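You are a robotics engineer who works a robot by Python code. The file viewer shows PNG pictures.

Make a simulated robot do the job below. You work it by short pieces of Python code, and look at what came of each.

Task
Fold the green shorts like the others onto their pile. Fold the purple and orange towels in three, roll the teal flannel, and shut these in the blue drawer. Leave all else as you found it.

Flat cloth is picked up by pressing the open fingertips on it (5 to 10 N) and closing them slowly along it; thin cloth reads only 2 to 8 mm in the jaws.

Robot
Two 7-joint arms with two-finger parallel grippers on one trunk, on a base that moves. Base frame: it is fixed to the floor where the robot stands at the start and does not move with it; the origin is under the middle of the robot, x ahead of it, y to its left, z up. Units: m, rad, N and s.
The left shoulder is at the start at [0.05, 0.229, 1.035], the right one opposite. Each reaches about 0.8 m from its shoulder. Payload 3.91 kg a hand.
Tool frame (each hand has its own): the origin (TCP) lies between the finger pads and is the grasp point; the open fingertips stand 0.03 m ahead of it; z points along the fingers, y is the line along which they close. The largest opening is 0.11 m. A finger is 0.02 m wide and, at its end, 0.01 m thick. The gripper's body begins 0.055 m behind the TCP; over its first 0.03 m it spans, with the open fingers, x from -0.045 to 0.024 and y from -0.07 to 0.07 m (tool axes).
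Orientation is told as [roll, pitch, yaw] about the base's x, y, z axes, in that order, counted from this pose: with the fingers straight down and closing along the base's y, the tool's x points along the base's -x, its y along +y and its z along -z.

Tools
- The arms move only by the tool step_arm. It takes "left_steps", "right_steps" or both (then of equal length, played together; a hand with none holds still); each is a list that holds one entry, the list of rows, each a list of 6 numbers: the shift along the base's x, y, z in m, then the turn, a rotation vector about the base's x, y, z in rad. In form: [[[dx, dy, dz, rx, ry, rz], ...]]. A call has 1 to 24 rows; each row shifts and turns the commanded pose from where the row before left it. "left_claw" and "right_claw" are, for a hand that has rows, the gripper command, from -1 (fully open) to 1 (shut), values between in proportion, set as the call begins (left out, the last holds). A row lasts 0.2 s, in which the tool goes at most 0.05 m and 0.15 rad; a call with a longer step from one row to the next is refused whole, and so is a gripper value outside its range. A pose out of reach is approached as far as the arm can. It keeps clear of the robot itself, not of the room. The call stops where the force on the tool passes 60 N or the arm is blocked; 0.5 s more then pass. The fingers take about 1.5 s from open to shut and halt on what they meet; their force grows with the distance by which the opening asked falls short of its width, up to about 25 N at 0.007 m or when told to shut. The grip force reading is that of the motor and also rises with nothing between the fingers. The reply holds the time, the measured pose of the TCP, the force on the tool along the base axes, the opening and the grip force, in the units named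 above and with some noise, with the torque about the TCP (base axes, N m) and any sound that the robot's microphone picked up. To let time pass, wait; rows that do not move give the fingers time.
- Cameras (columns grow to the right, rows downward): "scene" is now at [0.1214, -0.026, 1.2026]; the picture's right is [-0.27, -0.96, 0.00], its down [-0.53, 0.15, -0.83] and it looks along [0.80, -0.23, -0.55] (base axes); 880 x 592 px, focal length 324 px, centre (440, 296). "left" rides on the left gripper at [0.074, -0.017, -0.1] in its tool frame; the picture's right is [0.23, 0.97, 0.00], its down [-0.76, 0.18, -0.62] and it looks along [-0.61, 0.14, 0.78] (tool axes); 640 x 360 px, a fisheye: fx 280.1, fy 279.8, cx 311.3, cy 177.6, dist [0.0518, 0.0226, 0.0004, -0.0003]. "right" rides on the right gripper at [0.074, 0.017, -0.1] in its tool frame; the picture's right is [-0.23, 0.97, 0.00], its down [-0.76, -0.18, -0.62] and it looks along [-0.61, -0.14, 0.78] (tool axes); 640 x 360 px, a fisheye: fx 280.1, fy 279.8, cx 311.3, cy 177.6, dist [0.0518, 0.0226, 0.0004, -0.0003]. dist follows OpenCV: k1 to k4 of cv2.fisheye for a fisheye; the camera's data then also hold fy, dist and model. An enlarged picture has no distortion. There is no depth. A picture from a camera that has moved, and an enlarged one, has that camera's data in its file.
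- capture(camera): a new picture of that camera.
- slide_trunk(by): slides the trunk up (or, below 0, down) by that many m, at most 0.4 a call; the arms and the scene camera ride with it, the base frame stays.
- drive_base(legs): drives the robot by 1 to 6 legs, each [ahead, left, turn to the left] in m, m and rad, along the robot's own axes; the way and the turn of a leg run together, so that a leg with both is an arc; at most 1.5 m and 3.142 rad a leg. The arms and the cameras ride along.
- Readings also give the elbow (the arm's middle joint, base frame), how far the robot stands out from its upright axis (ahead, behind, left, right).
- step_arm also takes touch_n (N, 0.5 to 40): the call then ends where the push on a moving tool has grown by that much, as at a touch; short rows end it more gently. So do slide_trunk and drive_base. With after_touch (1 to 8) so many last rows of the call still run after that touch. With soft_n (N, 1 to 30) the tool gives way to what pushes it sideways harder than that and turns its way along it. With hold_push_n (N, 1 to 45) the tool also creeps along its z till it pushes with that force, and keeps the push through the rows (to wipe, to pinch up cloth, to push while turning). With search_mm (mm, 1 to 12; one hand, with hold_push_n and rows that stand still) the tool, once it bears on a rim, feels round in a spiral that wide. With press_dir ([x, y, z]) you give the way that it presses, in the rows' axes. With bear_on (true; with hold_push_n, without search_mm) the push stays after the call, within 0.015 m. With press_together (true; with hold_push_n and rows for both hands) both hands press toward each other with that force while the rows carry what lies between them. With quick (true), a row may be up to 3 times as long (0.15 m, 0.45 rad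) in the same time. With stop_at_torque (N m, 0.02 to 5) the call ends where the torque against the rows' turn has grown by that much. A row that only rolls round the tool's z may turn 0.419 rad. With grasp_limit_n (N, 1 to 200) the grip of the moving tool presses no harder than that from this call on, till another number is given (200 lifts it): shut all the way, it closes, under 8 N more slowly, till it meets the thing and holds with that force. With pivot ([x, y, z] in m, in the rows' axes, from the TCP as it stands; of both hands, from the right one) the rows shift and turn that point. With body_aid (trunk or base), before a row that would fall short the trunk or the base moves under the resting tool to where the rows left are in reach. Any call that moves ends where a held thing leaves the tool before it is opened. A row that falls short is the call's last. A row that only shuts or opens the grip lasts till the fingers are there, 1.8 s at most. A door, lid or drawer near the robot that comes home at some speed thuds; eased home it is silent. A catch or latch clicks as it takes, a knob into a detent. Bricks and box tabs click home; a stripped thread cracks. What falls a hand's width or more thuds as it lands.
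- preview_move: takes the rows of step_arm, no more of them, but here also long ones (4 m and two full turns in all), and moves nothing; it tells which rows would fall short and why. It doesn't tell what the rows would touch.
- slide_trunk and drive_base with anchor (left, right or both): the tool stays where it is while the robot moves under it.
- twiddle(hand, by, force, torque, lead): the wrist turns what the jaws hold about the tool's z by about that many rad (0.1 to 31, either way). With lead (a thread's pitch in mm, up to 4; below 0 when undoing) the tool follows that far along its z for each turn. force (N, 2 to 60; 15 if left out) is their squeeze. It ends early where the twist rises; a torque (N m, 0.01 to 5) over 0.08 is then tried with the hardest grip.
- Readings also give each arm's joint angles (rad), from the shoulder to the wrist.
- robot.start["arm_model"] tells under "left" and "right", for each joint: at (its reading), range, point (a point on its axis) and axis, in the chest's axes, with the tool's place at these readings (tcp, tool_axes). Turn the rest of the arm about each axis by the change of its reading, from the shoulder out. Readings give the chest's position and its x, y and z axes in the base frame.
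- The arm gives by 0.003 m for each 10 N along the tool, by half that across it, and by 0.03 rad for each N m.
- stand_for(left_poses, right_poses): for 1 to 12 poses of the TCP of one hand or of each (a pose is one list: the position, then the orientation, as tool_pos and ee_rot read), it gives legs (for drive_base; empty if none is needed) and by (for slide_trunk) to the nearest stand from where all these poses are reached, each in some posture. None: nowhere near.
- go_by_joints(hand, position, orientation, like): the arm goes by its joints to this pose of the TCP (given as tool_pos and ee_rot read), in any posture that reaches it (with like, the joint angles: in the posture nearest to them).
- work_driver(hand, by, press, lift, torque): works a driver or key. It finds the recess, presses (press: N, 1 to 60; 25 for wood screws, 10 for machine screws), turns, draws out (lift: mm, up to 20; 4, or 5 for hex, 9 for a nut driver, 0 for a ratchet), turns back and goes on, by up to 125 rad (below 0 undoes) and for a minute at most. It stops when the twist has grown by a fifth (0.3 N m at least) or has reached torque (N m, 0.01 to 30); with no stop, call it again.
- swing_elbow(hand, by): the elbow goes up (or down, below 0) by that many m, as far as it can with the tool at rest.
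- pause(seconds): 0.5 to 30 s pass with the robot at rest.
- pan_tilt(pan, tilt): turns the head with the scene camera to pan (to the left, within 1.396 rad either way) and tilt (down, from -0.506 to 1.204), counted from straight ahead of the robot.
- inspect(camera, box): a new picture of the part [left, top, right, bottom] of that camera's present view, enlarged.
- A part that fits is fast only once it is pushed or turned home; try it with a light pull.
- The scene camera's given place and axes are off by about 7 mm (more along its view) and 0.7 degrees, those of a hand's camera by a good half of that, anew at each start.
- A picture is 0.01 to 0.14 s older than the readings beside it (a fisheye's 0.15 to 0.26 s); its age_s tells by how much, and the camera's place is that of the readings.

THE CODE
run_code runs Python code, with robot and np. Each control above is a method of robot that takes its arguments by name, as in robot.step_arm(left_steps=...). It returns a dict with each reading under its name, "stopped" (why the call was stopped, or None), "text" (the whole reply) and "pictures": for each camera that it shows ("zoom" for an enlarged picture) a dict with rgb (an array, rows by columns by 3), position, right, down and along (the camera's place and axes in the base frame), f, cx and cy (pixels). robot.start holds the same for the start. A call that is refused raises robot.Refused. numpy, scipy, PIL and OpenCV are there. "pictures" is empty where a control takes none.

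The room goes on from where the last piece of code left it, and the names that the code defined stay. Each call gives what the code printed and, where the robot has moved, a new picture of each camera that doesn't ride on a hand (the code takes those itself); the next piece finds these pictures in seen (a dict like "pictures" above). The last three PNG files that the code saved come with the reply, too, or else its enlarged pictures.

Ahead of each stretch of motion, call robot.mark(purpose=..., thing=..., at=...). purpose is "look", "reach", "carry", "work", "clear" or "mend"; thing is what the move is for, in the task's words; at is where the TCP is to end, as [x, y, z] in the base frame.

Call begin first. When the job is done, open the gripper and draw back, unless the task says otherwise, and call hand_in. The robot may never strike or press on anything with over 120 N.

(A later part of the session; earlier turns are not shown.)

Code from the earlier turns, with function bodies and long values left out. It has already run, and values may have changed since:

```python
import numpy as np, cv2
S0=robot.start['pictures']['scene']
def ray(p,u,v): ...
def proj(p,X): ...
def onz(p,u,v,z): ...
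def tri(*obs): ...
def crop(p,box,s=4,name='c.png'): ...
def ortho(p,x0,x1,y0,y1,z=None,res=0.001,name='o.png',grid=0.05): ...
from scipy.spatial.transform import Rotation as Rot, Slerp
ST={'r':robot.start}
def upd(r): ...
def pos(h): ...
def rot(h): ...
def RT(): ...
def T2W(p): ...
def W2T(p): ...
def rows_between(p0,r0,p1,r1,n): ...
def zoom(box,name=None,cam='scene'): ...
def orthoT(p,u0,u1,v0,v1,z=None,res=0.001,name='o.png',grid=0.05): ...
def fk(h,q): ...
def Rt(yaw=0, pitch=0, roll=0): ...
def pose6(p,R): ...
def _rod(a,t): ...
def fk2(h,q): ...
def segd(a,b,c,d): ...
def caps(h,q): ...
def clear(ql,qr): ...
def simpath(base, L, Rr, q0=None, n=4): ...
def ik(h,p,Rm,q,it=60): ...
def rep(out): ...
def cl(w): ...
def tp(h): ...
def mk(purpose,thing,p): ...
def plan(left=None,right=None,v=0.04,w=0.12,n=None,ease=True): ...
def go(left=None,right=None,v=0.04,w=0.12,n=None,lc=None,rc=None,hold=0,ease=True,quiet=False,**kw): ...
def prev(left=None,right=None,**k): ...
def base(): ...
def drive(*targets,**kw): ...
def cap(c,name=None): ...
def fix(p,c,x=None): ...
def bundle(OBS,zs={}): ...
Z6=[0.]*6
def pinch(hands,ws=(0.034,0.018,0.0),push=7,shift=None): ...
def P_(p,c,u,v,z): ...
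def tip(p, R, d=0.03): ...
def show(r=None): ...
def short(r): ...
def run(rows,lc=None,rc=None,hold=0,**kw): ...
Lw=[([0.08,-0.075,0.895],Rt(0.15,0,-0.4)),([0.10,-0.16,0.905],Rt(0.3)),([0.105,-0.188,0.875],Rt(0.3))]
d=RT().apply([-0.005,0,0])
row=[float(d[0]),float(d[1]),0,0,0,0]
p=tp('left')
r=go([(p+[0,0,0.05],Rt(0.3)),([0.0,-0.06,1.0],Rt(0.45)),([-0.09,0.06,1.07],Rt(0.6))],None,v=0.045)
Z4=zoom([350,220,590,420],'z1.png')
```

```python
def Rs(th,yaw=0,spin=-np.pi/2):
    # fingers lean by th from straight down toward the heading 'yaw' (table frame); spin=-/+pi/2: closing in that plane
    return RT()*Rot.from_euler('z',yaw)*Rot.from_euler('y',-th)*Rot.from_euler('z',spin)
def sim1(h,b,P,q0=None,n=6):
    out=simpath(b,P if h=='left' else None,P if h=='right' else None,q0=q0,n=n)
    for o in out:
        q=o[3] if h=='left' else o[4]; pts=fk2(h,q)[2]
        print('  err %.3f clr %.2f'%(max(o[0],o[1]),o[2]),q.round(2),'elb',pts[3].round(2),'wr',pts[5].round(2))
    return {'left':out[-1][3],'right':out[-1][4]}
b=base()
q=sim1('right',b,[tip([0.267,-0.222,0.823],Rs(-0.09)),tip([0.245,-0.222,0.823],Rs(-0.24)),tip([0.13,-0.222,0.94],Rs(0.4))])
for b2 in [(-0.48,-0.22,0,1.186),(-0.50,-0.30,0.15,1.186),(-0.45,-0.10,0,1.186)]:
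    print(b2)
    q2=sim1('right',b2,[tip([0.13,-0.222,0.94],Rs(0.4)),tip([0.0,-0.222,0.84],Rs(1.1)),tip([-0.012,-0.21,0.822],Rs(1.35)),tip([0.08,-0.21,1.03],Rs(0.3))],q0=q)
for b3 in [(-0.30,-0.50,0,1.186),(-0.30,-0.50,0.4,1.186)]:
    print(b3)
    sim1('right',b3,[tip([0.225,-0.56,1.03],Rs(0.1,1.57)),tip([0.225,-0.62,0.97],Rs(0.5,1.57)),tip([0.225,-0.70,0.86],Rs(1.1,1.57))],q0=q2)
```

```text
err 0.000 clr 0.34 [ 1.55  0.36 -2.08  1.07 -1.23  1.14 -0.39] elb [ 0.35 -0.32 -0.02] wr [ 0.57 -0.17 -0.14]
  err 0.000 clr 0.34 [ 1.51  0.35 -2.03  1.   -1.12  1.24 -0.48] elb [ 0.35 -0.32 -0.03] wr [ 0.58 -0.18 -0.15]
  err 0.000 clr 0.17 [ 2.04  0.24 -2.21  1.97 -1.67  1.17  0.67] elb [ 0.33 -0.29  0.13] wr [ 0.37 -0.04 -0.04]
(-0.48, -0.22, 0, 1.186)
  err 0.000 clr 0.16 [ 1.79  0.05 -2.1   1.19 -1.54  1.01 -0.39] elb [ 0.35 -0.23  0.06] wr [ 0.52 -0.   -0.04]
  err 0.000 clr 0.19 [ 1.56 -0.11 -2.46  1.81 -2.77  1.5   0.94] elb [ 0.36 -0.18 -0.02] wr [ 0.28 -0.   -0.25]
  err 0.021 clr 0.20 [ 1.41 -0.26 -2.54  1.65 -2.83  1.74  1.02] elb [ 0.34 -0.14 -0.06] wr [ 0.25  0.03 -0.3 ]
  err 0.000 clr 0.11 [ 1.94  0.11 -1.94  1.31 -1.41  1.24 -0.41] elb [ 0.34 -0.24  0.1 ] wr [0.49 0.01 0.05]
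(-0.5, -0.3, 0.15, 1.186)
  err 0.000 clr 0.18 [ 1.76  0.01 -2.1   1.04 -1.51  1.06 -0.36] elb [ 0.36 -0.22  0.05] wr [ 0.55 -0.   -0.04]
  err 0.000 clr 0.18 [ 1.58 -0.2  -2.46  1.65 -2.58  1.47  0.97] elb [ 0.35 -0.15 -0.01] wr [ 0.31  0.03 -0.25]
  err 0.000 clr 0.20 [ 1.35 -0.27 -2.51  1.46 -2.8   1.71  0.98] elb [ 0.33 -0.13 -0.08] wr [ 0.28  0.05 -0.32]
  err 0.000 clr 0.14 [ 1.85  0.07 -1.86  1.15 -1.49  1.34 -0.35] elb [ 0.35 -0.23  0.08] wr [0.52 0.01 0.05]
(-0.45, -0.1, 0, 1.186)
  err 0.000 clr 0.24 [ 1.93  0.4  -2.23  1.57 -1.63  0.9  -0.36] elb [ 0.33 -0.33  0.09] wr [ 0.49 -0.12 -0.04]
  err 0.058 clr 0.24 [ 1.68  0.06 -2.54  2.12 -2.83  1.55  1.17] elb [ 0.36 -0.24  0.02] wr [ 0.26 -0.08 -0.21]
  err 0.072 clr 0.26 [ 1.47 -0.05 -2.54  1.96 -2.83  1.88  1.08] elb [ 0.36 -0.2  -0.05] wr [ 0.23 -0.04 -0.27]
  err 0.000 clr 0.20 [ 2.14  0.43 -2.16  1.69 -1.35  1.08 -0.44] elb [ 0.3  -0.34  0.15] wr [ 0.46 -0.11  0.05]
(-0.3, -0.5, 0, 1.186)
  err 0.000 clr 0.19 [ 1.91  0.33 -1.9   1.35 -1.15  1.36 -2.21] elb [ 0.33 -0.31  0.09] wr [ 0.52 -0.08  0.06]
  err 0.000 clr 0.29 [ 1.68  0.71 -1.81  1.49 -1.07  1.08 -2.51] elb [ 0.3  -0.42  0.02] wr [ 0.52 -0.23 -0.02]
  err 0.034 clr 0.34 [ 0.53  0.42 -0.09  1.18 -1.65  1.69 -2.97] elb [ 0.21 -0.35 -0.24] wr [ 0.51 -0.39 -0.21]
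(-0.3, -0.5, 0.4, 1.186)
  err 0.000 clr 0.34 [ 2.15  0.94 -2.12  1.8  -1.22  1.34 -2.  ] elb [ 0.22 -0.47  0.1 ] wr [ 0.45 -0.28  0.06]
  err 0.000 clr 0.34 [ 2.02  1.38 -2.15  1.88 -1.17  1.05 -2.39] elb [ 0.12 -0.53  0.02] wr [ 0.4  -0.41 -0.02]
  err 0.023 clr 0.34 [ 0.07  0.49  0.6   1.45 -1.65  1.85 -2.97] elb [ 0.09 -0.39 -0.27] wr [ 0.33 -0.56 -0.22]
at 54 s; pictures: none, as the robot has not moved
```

```python
b=base()
q=sim1('right',b,[tip([0.267,-0.222,0.823],Rs(-0.09)),tip([0.245,-0.222,0.823],Rs(-0.24)),tip([0.20,-0.222,0.91],Rs(0.1))])
for b2 in [(b[0]-0.16,b[1],b[2],1.186),(-0.47,-0.24,0.1,1.186),(-0.45,-0.28,0.3,1.186)]:
    print(b2)
    q2=sim1('right',b2,[tip([0.04,-0.222,0.91],Rs(0.3)),tip([0.0,-0.222,0.84],Rs(0.8)),tip([-0.012,-0.21,0.822],Rs(0.9)),tip([0.08,-0.21,1.03],Rs(0.2))],q0=q)
for b3 in [(-0.30,-0.52,0.56,1.186),(-0.33,-0.62,0.56,1.186)]:
    print(b3)
    sim1('right',b3,[tip([0.225,-0.56,1.03],Rs(0.1,1.57)),tip([0.225,-0.62,0.97],Rs(0.5,1.57)),tip([0.225,-0.70,0.86],Rs(0.8,1.57))],q0=q2)
```

```text
err 0.000 clr 0.34 [ 1.55  0.36 -2.08  1.07 -1.23  1.14 -0.39] elb [ 0.35 -0.32 -0.02] wr [ 0.57 -0.17 -0.14]
  err 0.000 clr 0.34 [ 1.51  0.35 -2.03  1.   -1.12  1.24 -0.48] elb [ 0.35 -0.32 -0.03] wr [ 0.58 -0.18 -0.15]
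  err 0.000 clr 0.25 [ 1.86  0.42 -2.16  1.62 -1.41  1.12  0.1 ] elb [ 0.33 -0.34  0.07] wr [ 0.48 -0.11 -0.06]
(np.float64(-0.4497340929349054), np.float64(-0.38134263516054384), np.float64(0.562), 1.186)
  err 0.000 clr 0.22 [ 1.92  0.36 -2.24  1.75 -1.63  1.09  0.35] elb [ 0.33 -0.32  0.09] wr [ 0.44 -0.09 -0.07]
  err 0.000 clr 0.20 [ 1.73 -0.   -2.42  1.85 -2.18  1.38  1.09] elb [ 0.36 -0.21  0.04] wr [ 0.33 -0.02 -0.19]
  err 0.000 clr 0.21 [ 1.63 -0.1  -2.44  1.76 -2.22  1.49  1.15] elb [ 0.36 -0.18  0.  ] wr [ 0.32  0.   -0.23]
  err 0.000 clr 0.25 [ 2.03  0.42 -2.05  1.52 -1.33  1.33 -0.02] elb [ 0.31 -0.34  0.12] wr [ 0.5  -0.11  0.06]
(-0.47, -0.24, 0.1, 1.186)
  err 0.000 clr 0.15 [ 1.86  0.2  -2.15  1.63 -1.63  1.02 -0.02] elb [ 0.35 -0.27  0.08] wr [ 0.44 -0.03 -0.07]
  err 0.000 clr 0.19 [ 1.71 -0.01 -2.39  1.89 -2.47  1.26  0.86] elb [ 0.36 -0.21  0.03] wr [ 0.31 -0.01 -0.19]
  err 0.000 clr 0.20 [ 1.61 -0.09 -2.42  1.84 -2.56  1.4   0.94] elb [ 0.36 -0.19 -0.  ] wr [ 0.29  0.   -0.23]
  err 0.000 clr 0.14 [ 1.97  0.17 -1.98  1.33 -1.29  1.28 -0.4 ] elb [ 0.34 -0.26  0.11] wr [ 0.51 -0.02  0.06]
(-0.45, -0.28, 0.3, 1.186)
  err 0.000 clr 0.19 [ 1.92  0.32 -2.21  1.8  -1.67  1.04  0.21] elb [ 0.34 -0.31  0.09] wr [ 0.42 -0.07 -0.07]
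  err 0.000 clr 0.22 [ 1.71  0.02 -2.41  1.97 -2.39  1.38  1.02] elb [ 0.36 -0.22  0.03] wr [ 0.3  -0.03 -0.19]
  err 0.000 clr 0.22 [ 1.61 -0.07 -2.43  1.9  -2.45  1.51  1.09] elb [ 0.36 -0.19 -0.  ] wr [ 0.27 -0.01 -0.23]
  err 0.000 clr 0.19 [ 2.03  0.36 -2.02  1.54 -1.33  1.29 -0.18] elb [ 0.32 -0.32  0.12] wr [ 0.49 -0.08  0.06]
(-0.3, -0.52, 0.56, 1.186)
  err 0.000 clr 0.34 [ 2.12  1.18 -2.03  1.93 -1.33  1.46 -1.89] elb [ 0.17 -0.51  0.06] wr [ 0.41 -0.33  0.06]
  err 0.000 clr 0.34 [ 2.03  1.65 -2.09  2.   -1.3   1.15 -2.3 ] elb [ 0.05 -0.54 -0.01] wr [ 0.34 -0.45 -0.02]
  err 0.009 clr 0.34 [ 2.28  1.98 -2.54  1.73 -1.08  1.05 -2.97] elb [-0.03 -0.52 -0.09] wr [ 0.26 -0.56 -0.17]
(-0.33, -0.62, 0.56, 1.186)
  err 0.000 clr 0.34 [ 1.98  0.84 -1.95  1.64 -1.28  1.4  -1.85] elb [ 0.25 -0.45  0.08] wr [ 0.49 -0.26  0.06]
  err 0.000 clr 0.34 [ 1.83  1.3  -1.95  1.86 -1.28  0.99 -2.12] elb [ 0.15 -0.52  0.02] wr [ 0.41 -0.38 -0.02]
  err 0.000 clr 0.34 [ 0.57  1.49 -1.07  1.7  -0.8   0.69 -2.97] elb [ 0.08 -0.54 -0.03] wr [ 0.34 -0.5  -0.17]
at 54 s; pictures: none, as the robot has not moved
```

```python
mk('reach','green shorts',[0.268,-0.222,0.853])
Rw=[tip([0.268,-0.222,0.86],Rs(-0.10))]
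prev(None,Rw)
r=go(None,Rw,rc=cl(0.062),v=0.03,w=0.14)
R3=cap('right','r.png'); crop(R3,(170,20,450,240),4,'a.png')
Z5=zoom([470,230,580,320],'z1.png')
```

```text
every row is in reach
left [-0.0903  0.0594  1.069 ] rpy [-0.   -0.    0.59] F [0.3, 0.2, 0.4] gap 0.0896 0.0 q [ 1.51  1.07 -1.25  2.02 -1.48  1.82 -2.15]
right [ 0.2709 -0.2217  0.8896] rpy [-0.1   0.   -1.57] F [0.0, -0.2, 0.3] gap 0.0626 0.1 q [ 1.62  0.39 -2.07  1.13 -1.2   1.2  -0.38]
stopped None t 57.3
at 57 s; pictures: scene, r.png, a.png, z1.png
```

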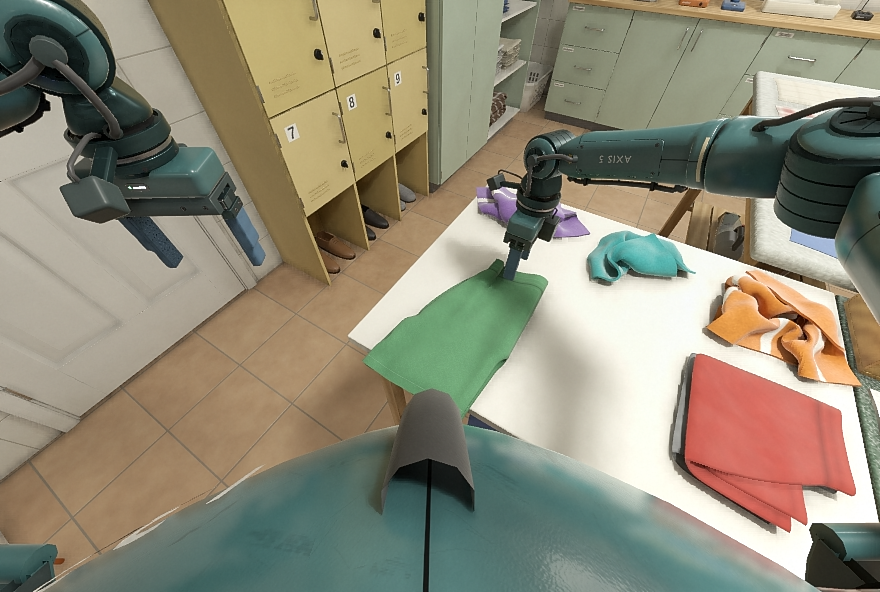

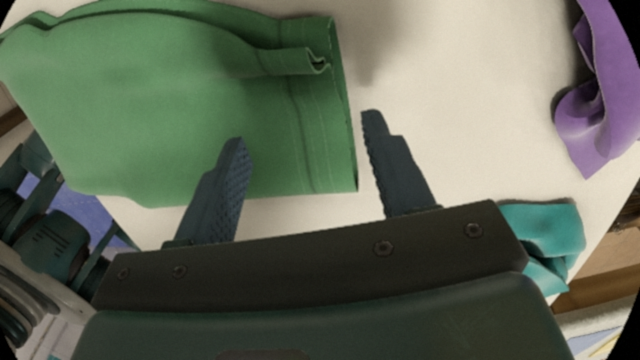

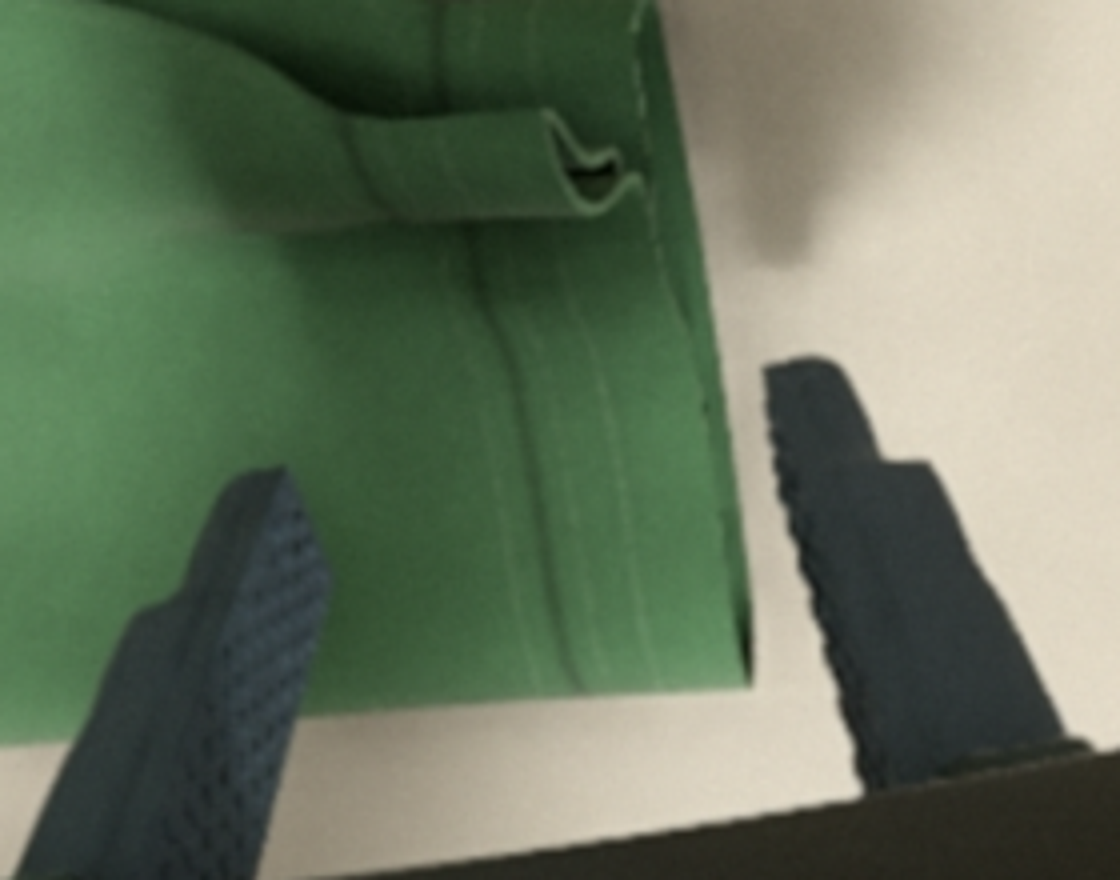

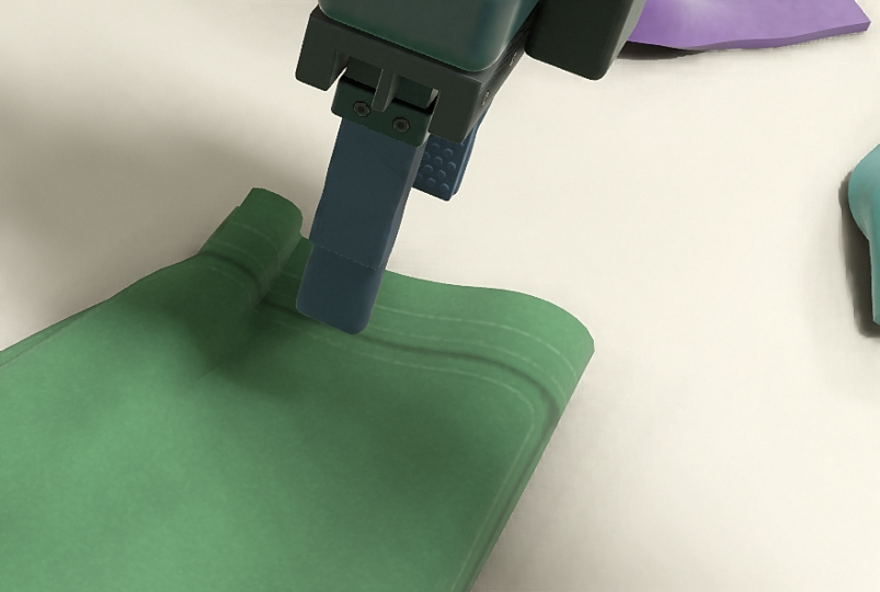

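```python
print('edge',P_(R3,'right',343,80,0.819),P_(R3,'right',348,110,0.819),P_(R3,'right',333,17,0.819),'top edge',P_(R3,'right',340,95,0.826))
def momT(h): return RT().inv().apply(ST['r'][h+'_moment'])
def forT(h): return RT().inv().apply(ST['r'][h+'_ft_force'])
m0=momT('right'); print(m0)
r=go(None,[tip([0.267,-0.222,0.835],Rs(-0.10))],v=0.02,n=2,quiet=True)
r=go(None,[tip([0.267,-0.222,0.812],Rs(-0.10))],n=7,ease=False,touch_n=2,quiet=True)
r=upd(robot.step_arm(right_steps=[[Z6]*3],hold_push_n=6)); show(); print(momT('right'),forT('right'))
R3=cap('right','r.png'); crop(R3,(170,20,450,240),4,'a.png')
```

```text
edge [ 0.2941 -0.2081  0.819 ] [ 0.2938 -0.2294  0.819 ] [ 0.2955 -0.1687  0.819 ] top edge [ 0.291  -0.2151  0.826 ]
[0.0099 0.0014 0.01  ]
left [-0.0907  0.0593  1.0691] rpy [-0.   -0.    0.59] F [0.5, 0.4, 0.5] gap 0.0896 0.1 q [ 1.51  1.07 -1.25  2.02 -1.48  1.82 -2.15]
right [ 0.2701 -0.2222  0.8492] rpy [-0.1   0.   -1.57] F [-1.8, -0.4, 6.0] gap 0.0621 0.1 q [ 1.54  0.36 -2.08  1.07 -1.23  1.14 -0.4 ]
stopped None t 60.8
[-0.1069 -0.1763 -0.02  ] [-1.7285 -0.6421  6.    ]
at 61 s; pictures: scene, r.png, a.png
```

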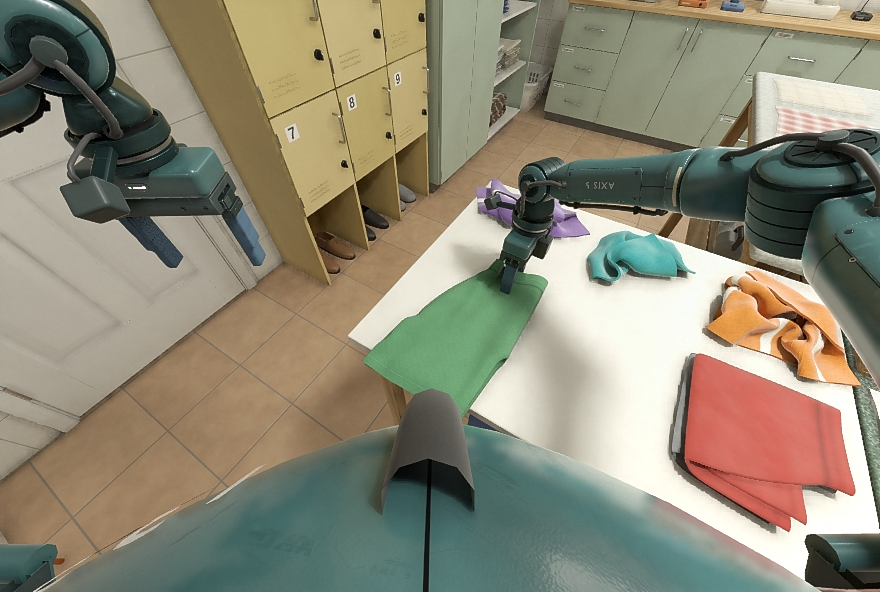

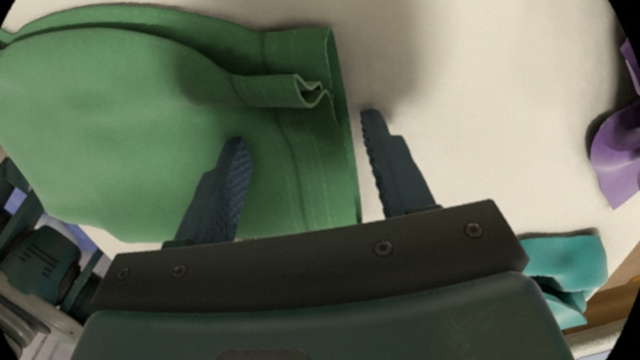

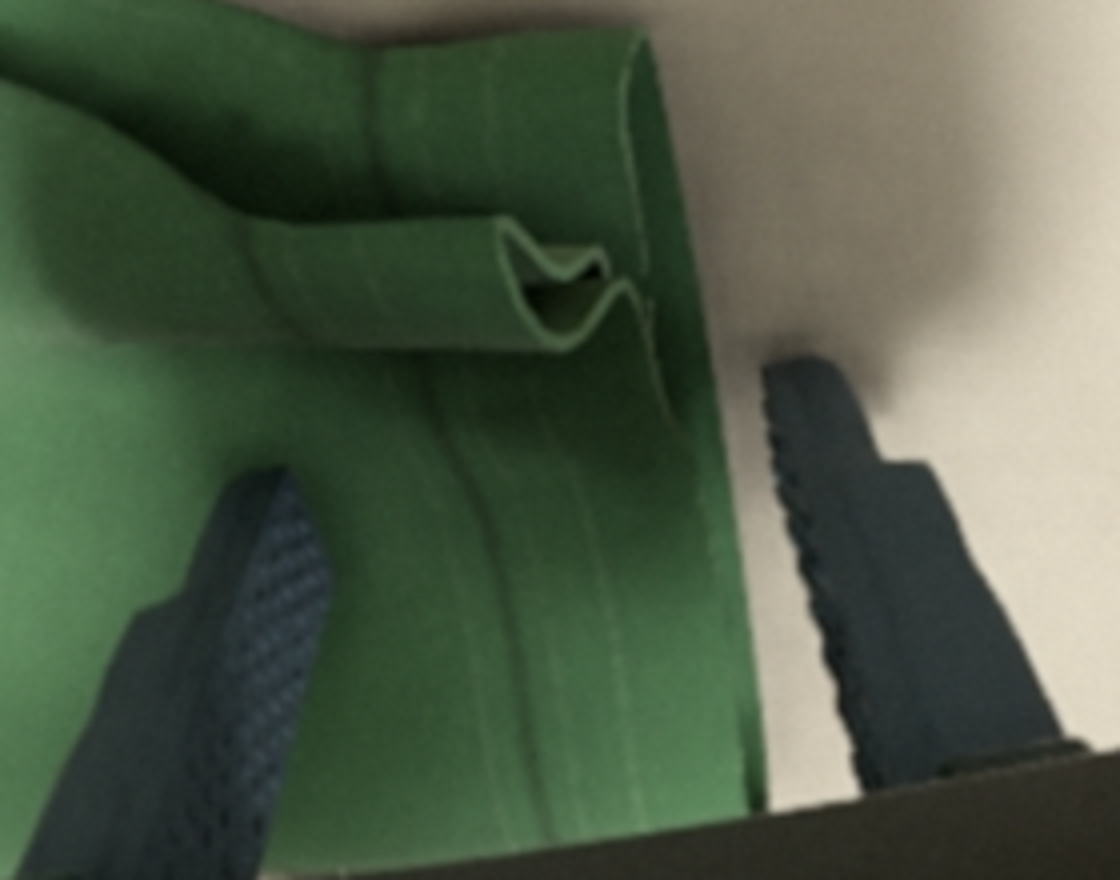

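```python
def straddle(h,Rf,inner,dirv,steps,push=6):
    # Rf(alpha): orientation; inner: fixed inner fingertip (table frame); dirv: unit vector from inner to outer finger
    dirv=np.array(dirv,float); p0,R0_=tp(h),rot(h)
    for g,al,cmd in steps:
        c=np.array(inner)+g/2*(np.cos(al)*dirv+np.array([0,0,-np.sin(al)]))
        p1,R1_=tip(c,Rf(al))
        rows=rows_between(T2W(p0),R0_,T2W(p1),R1_,1)+([Z6]*2 if cmd==0 else [])
        r=upd(robot.step_arm(**{h+'_steps':[rows],h+'_claw':cl(cmd)},hold_push_n=push)); p0,R0_=p1,R1_
        print(r[h+'_finger_gap'],r[h+'_finger_force'],tp(h),forT(h),momT(h),r['stopped'])
straddle('right',lambda a:Rs(-a),[0.236,-0.222,0.8215],[1,0,0],[(0.054,0.075,0.054),(0.044,0.09,0.044),(0.034,0.115,0.034)])
R3=cap('right','r.png'); crop(R3,(170,20,450,240),4,'a.png')
Z5=zoom([470,230,580,320],'z1.png')
```

```text
0.0531 0.2 [ 0.2631 -0.222   0.8481] [-3.3818 -0.3653  7.    ] [-0.0765 -0.0307 -0.02  ] None
0.0438 2.2 [ 0.2628 -0.2222  0.8482] [ 3.3647 -0.2428  4.5   ] [-0.0249 -0.1851  0.01  ] None
0.0348 1.7 [ 0.2592 -0.222   0.8481] [ 4.9907 -0.3214  5.9   ] [-0.0478 -0.2388  0.04  ] None
at 63 s; pictures: scene, r.png, a.png, z1.png
```

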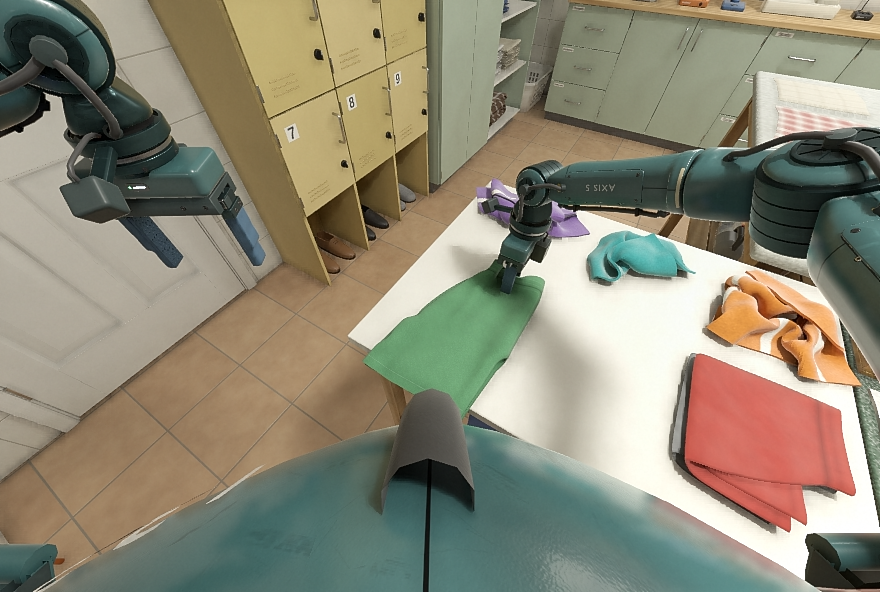

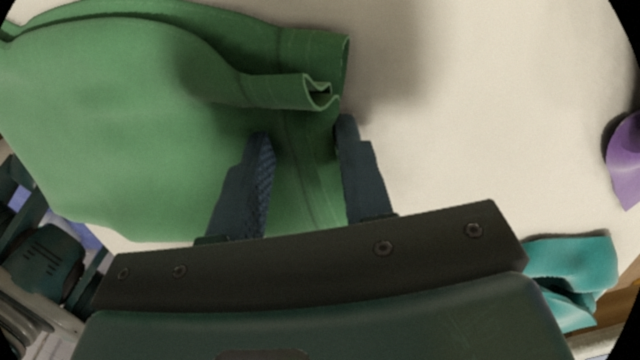

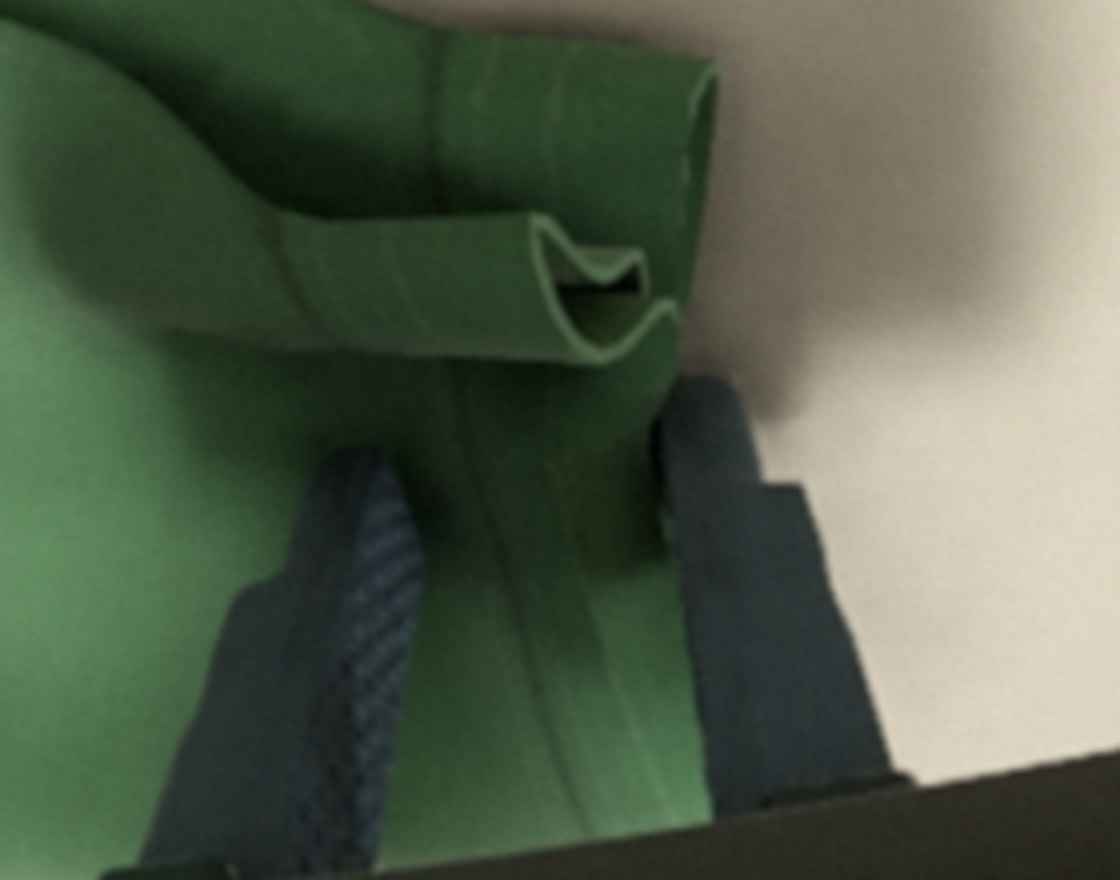

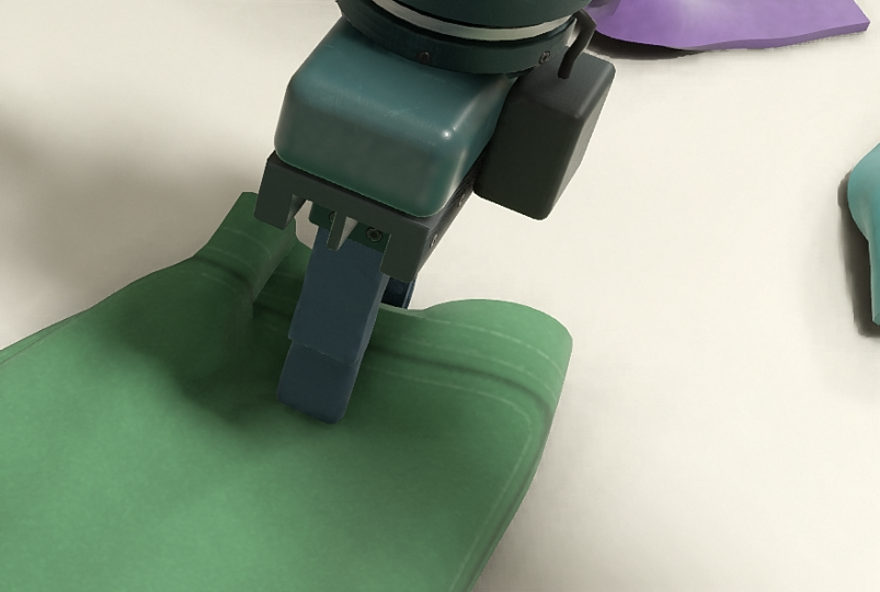

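```python
straddle('right',lambda a:Rs(-a),[0.236,-0.222,0.8215],[1,0,0],[(0.024,0.15,0.024),(0.012,0.19,0.0)])
mk('work','green shorts',[0.0,-0.222,0.86])
r=go(None,[tip([0.238,-0.222,0.85],Rs(-0.12)),tip([0.222,-0.222,0.885],Rs(0.0))],v=0.02)
R3=cap('right','r.png'); crop(R3,(130,0,450,240),3,'a.png')
Z5=zoom([450,220,580,340],'z1.png')
```

```text
0.0229 2.2 [ 0.2509 -0.2226  0.8486] [3.2418 0.6488 3.4   ] [-0.0034 -0.1216  0.03  ] None
0.0078 24.9 [ 0.245  -0.222   0.8487] [1.4313 0.6011 4.6   ] [ 0.014  -0.0284  0.03  ] None
left [-0.0901  0.0597  1.0691] rpy [-0.   -0.    0.59] F [0.8, 0.2, 0.3] gap 0.0896 0.1 q [ 1.51  1.07 -1.25  2.02 -1.48  1.82 -2.15]
right [ 0.2205 -0.2223  0.9122] rpy [ 0.    0.   -1.57] F [-0.3, 0.1, -0.5] gap 0.0075 25.2 q [ 1.74  0.44 -2.11  1.47 -1.35  1.13 -0.08]
stopped None t 66.6
at 67 s; pictures: scene, r.png, a.png, z1.png
```

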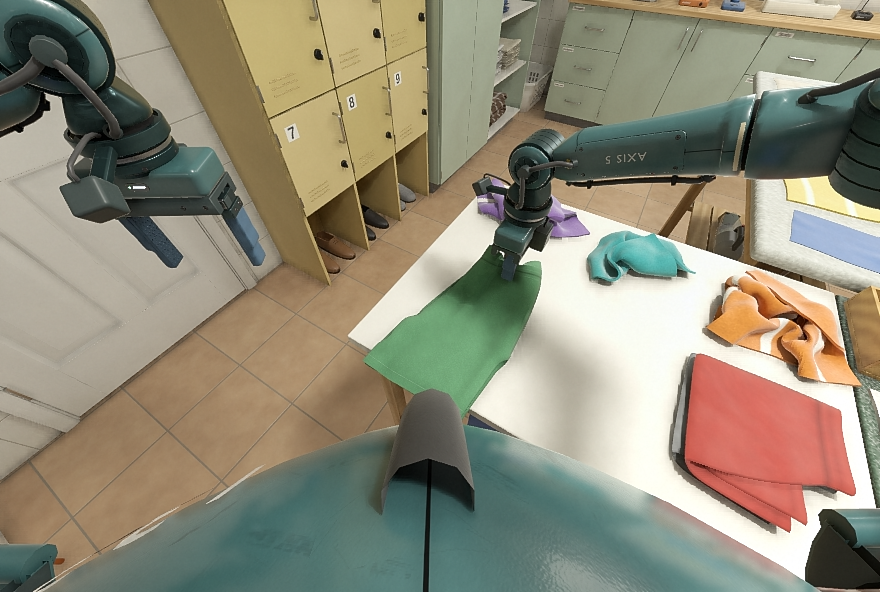

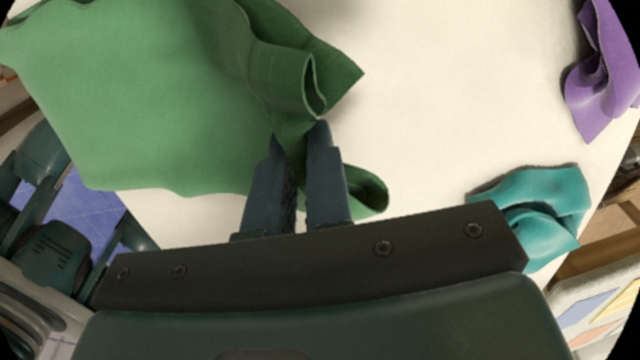

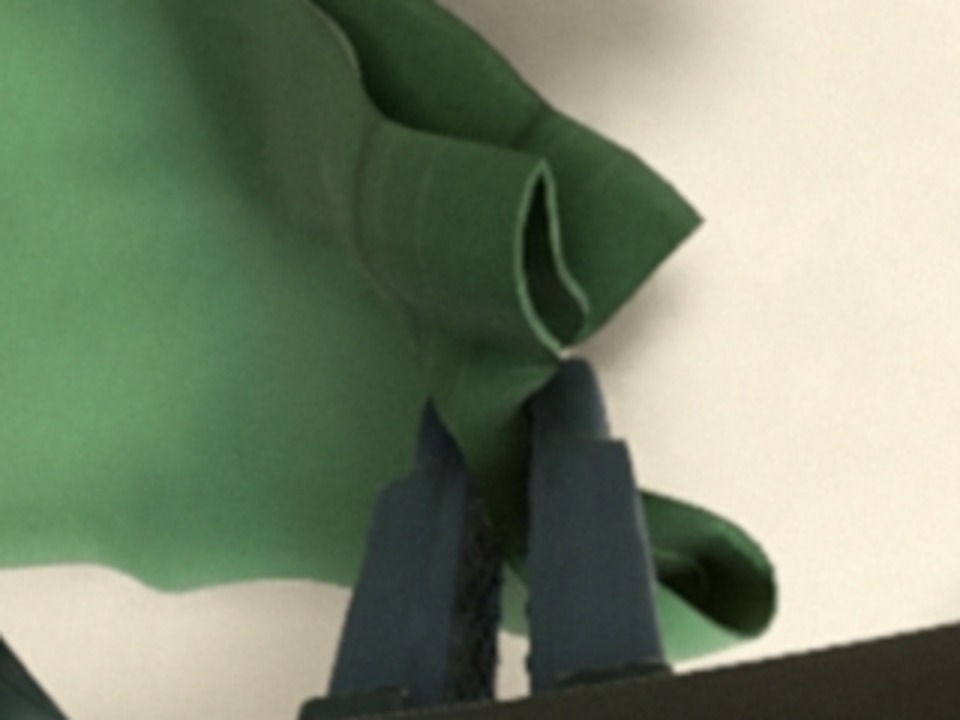

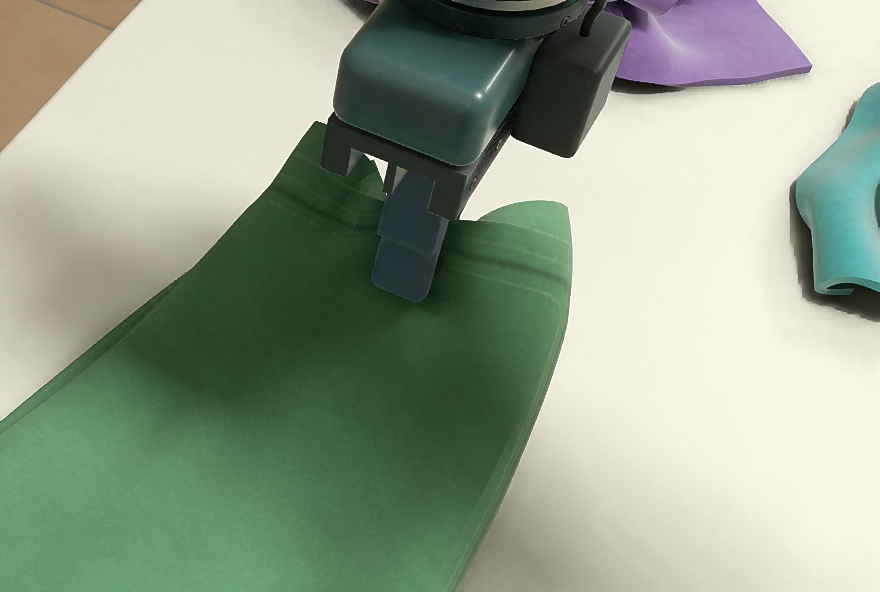

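```python
for z in (0.818,0.83,0.845,0.86,0.875): print(z,P_(R3,'right',364,73,z),P_(R3,'right',311,53,z),P_(R3,'right',388,200,z))
L3=cap('left','l.png')
print(proj(fix(L3,'left'),T2W([0.24,-0.2,0.85])))
Zl=zoom([0,150,140,290],'z2.png',cam='left')
```

```text
0.818 [ 0.2674 -0.2153  0.818 ] [ 0.2333 -0.1933  0.818 ] [ 0.2765 -0.3442  0.818 ]
0.83 [ 0.2659 -0.2112  0.83  ] [ 0.2339 -0.1906  0.83  ] [ 0.2745 -0.3323  0.83  ]
0.845 [ 0.2641 -0.2061  0.845 ] [ 0.2347 -0.1872  0.845 ] [ 0.272  -0.3174  0.845 ]
0.86 [ 0.2623 -0.2011  0.86  ] [ 0.2355 -0.1838  0.86  ] [ 0.2694 -0.3025  0.86  ]
0.875 [ 0.2604 -0.196   0.875 ] [ 0.2363 -0.1804  0.875 ] [ 0.2669 -0.2876  0.875 ]
[ 43.2544 106.5768]
at 67 s; pictures: l.png, z2.png
```

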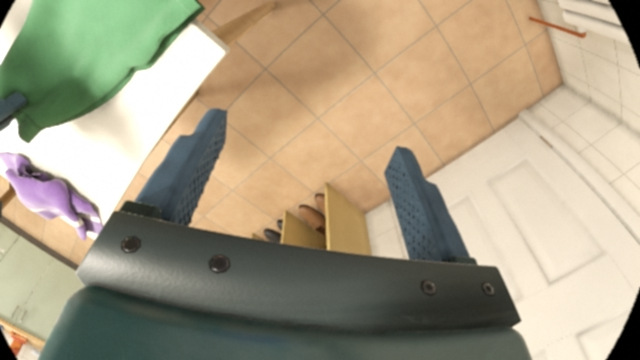

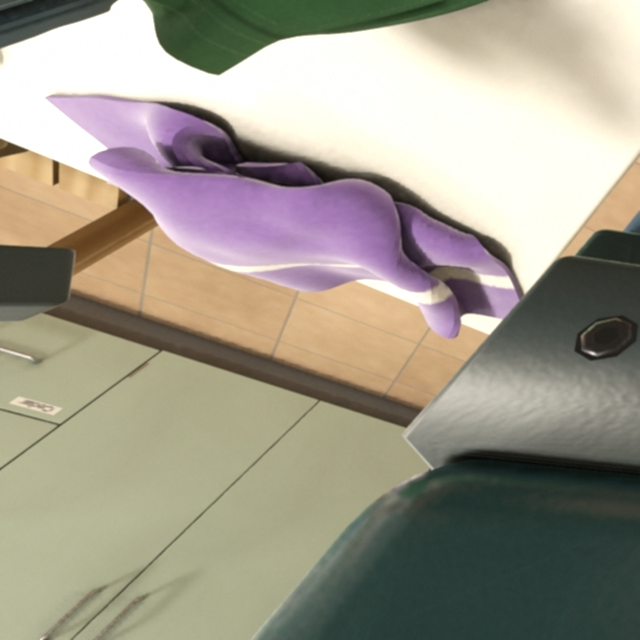

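```python
r=go(None,[tip([0.192,-0.222,0.905],Rs(0.2))],v=0.02,quiet=True)
b=base(); drive((b[0]-0.145,b[1],b[2])); show()
R3=cap('right','r.png')
Z5=zoom([400,215,580,360],'z1.png')
Rw=[tip([0.028,-0.222,0.875],Rs(0.55)),tip([0.014,-0.222,0.842],Rs(0.85))]
prev(None,Rw)
```

```text
base [-0.4306 -0.379   0.555   1.1867] None 69.6
left [-0.235   0.0588  1.0691] rpy [-0.   -0.    0.59] F [0.0, 0.1, 0.4] gap 0.0896 0.0 q [ 1.51  1.07 -1.25  2.02 -1.48  1.82 -2.15]
right [ 0.0428 -0.2228  0.9347] rpy [ 0.2  -0.   -1.57] F [0.0, 0.1, -0.2] gap 0.0075 25.3 q [ 1.87  0.4  -2.18  1.71 -1.55  1.11  0.26]
stopped None t 69.6
every row is in reach
at 70 s; pictures: scene, r.png, z1.png
```

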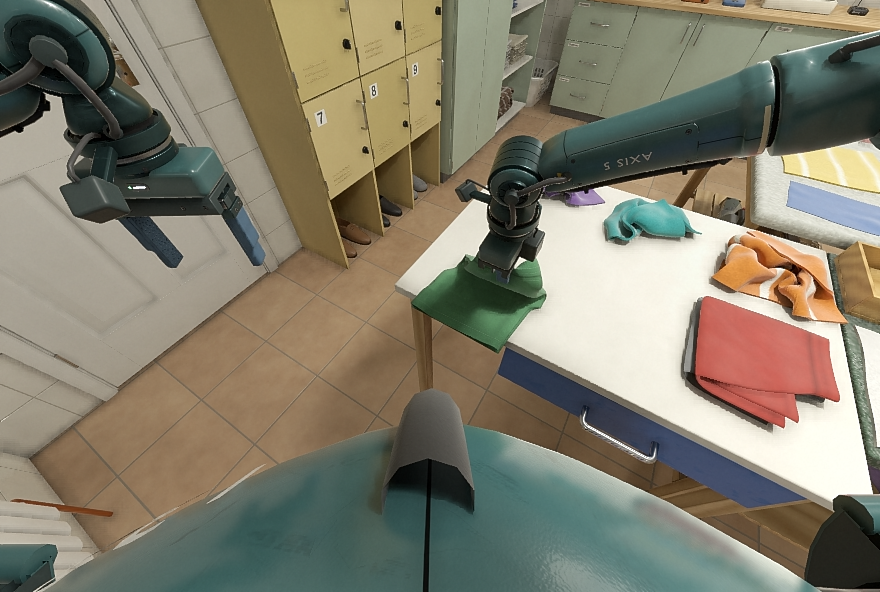

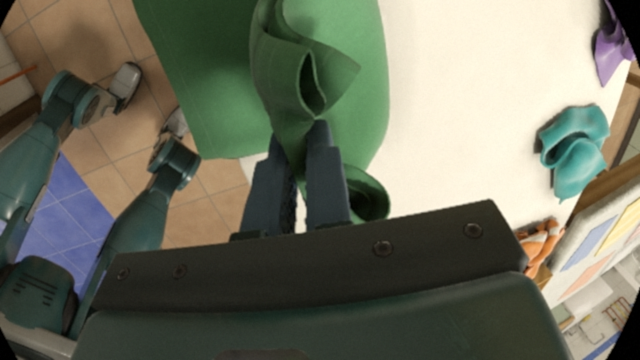

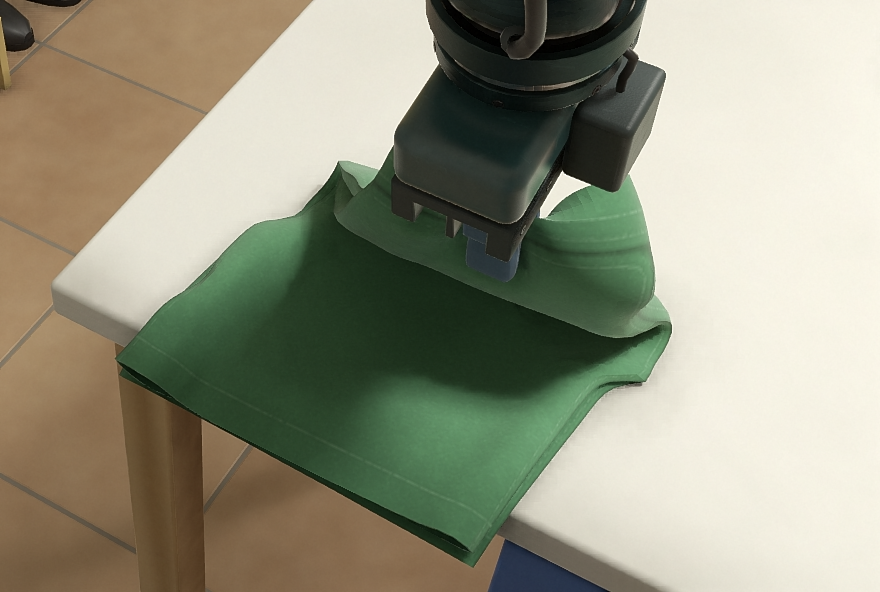

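```python
def prev(left=None,right=None,**k):
    rows=plan(left,right,**k); N=len(next(iter(rows.values())))
    if N>24:
        m=int(np.ceil(N/24)); out={}
        for h,x in rows.items():
            x=np.array(x); out[h]=[]
            for i in range(0,N,m):
                R=Rot.identity()
                for rv in x[i:i+m,3:]: R=Rot.from_rotvec(rv)*R
                out[h].append(np.r_[x[i:i+m,:3].sum(0),R.as_rotvec()].tolist())
        rows=out
    t=robot.preview_move(**{h+'_steps':[x] for h,x in rows.items()})['text']; print(N,'rows:',t); return t.startswith('every row is in reach')
for th in (1.1,1.25,1.4,1.55):
    print(th); prev(None,[tip([0.028,-0.222,0.88],Rs(th*0.65)),tip([0.014,-0.222,0.842],Rs(th))])
print('hem',P_(R3,'right',201,157,0.815),P_(R3,'right',135,5,0.815),'fold',P_(R3,'right',390,100,0.828))
```

```text
1.1
10 rows: every row is in reach
1.25
11 rows: every row is in reach
1.4
13 rows: every row is in reach
1.55
14 rows: right hand would fall short: row 13, 14 (row 13: joint 3, 6 at its end (1 is at the shoulder); short by 0.005 m and 0.052 rad; the last pose is in reach with the trunk moved by -0.1 m; with body_aid the robot looks for a place from which the rows are in reach)
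hem [-0.0405 -0.2607  0.815 ] [-0.0365 -0.1223  0.815 ] fold [ 0.1356 -0.2551  0.828 ]
at 70 s; pictures: scene
```

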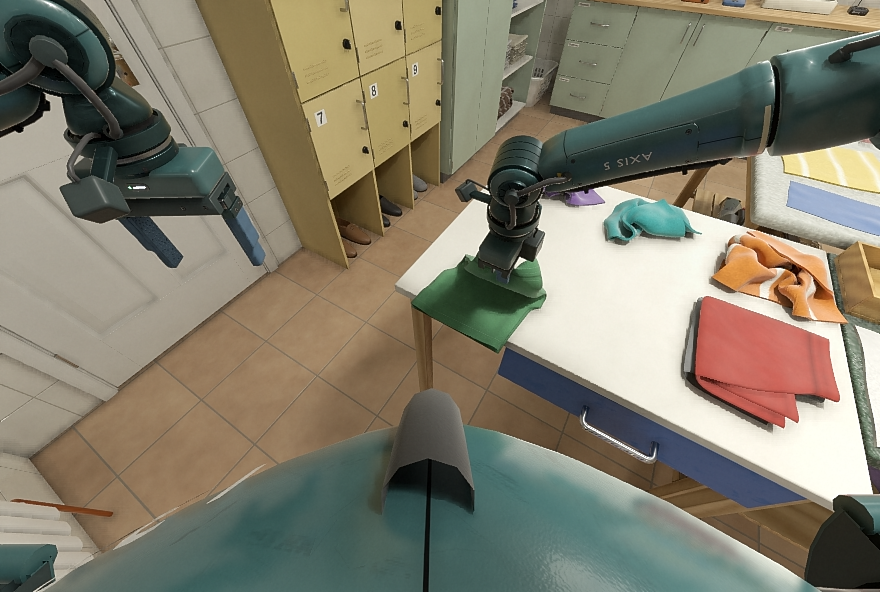

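```python
r=go(None,[tip([0.028,-0.222,0.882],Rs(0.88)),tip([0.014,-0.222,0.843],Rs(1.35))],v=0.02)
R3=cap('right','r.png')
Z5=zoom([400,215,580,360],'z1.png')
```

```text
left [-0.2352  0.0586  1.0691] rpy [-0.   -0.    0.59] F [0.1, 0.3, 0.2] gap 0.0896 0.1 q [ 1.5   1.07 -1.25  2.02 -1.49  1.82 -2.15]
right [-0.016  -0.2219  0.8498] rpy [ 1.35 -0.   -1.57] F [0.0, -0.3, -0.5] gap 0.0072 25.2 q [ 1.46 -0.22 -2.56  1.64 -2.39  1.9   1.26]
stopped None t 72.5
at 73 s; pictures: scene, r.png, z1.png
```

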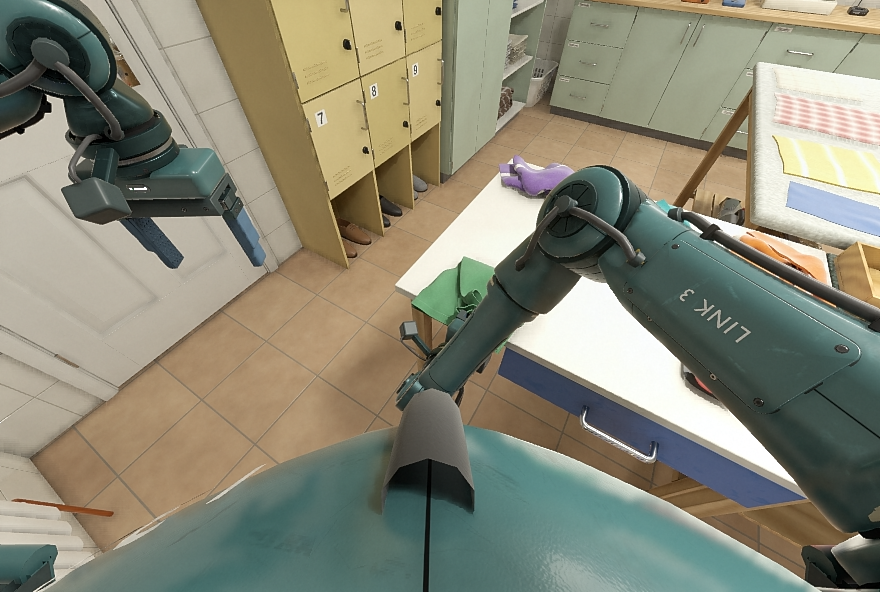

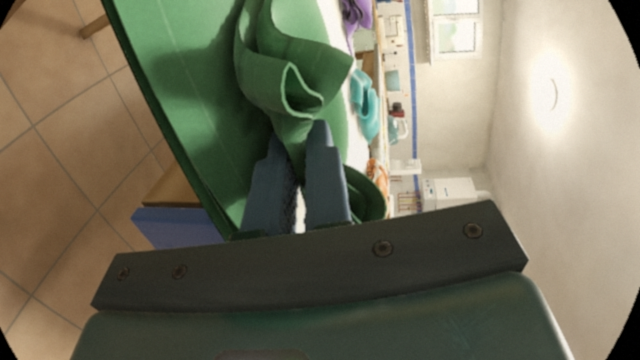

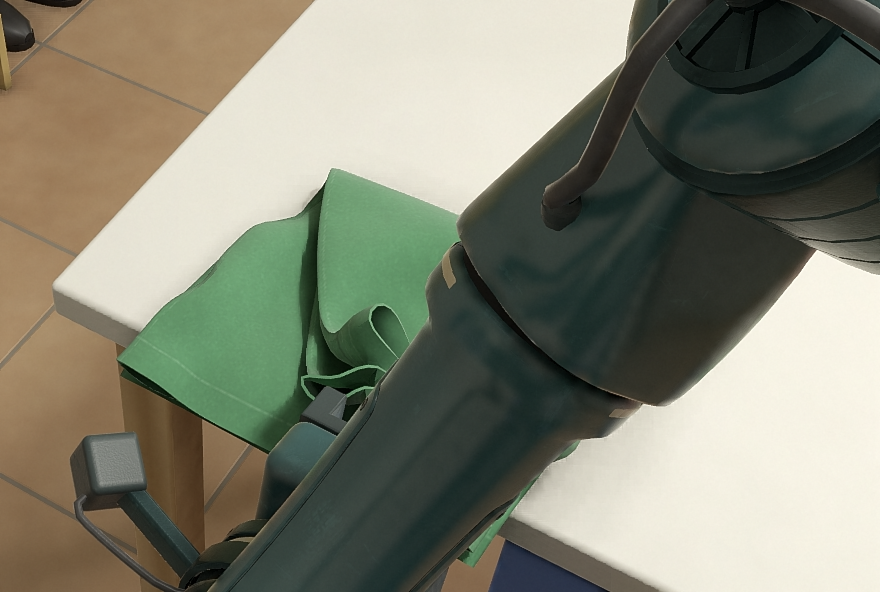

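```python
mk('clear','green shorts',[-0.10,-0.222,0.875])
W1=[tip([0.012,-0.222,0.861],Rs(1.33))]
W2=[tip([-0.03,-0.222,0.858],Rs(1.25)),tip([-0.075,-0.222,0.856],Rs(1.1))]
if prev(None,W1+W2):
    r=go(None,W1,n=3,rc=cl(0.05),hold=2,quiet=True)
    R3=cap('right','r0.png')
    r=go(None,W2,v=0.02)
    R3=cap('right','r.png')
    Z5=zoom([400,215,580,360],'z1.png')
```

```text
5 rows: every row is in reach
left [-0.2352  0.0586  1.0691] rpy [-0.   -0.    0.59] F [0.0, 0.2, 0.2] gap 0.0896 0.1 q [ 1.5   1.07 -1.25  2.02 -1.48  1.82 -2.15]
right [-0.1021 -0.2221  0.8698] rpy [ 1.1  -0.   -1.57] F [0.1, -0.1, 0.1] gap 0.0502 0.0 q [ 1.49 -0.23 -2.33  1.85 -2.24  1.95  1.28]
stopped None t 75.7
at 76 s; pictures: scene, r0.png, r.png, z1.png
```

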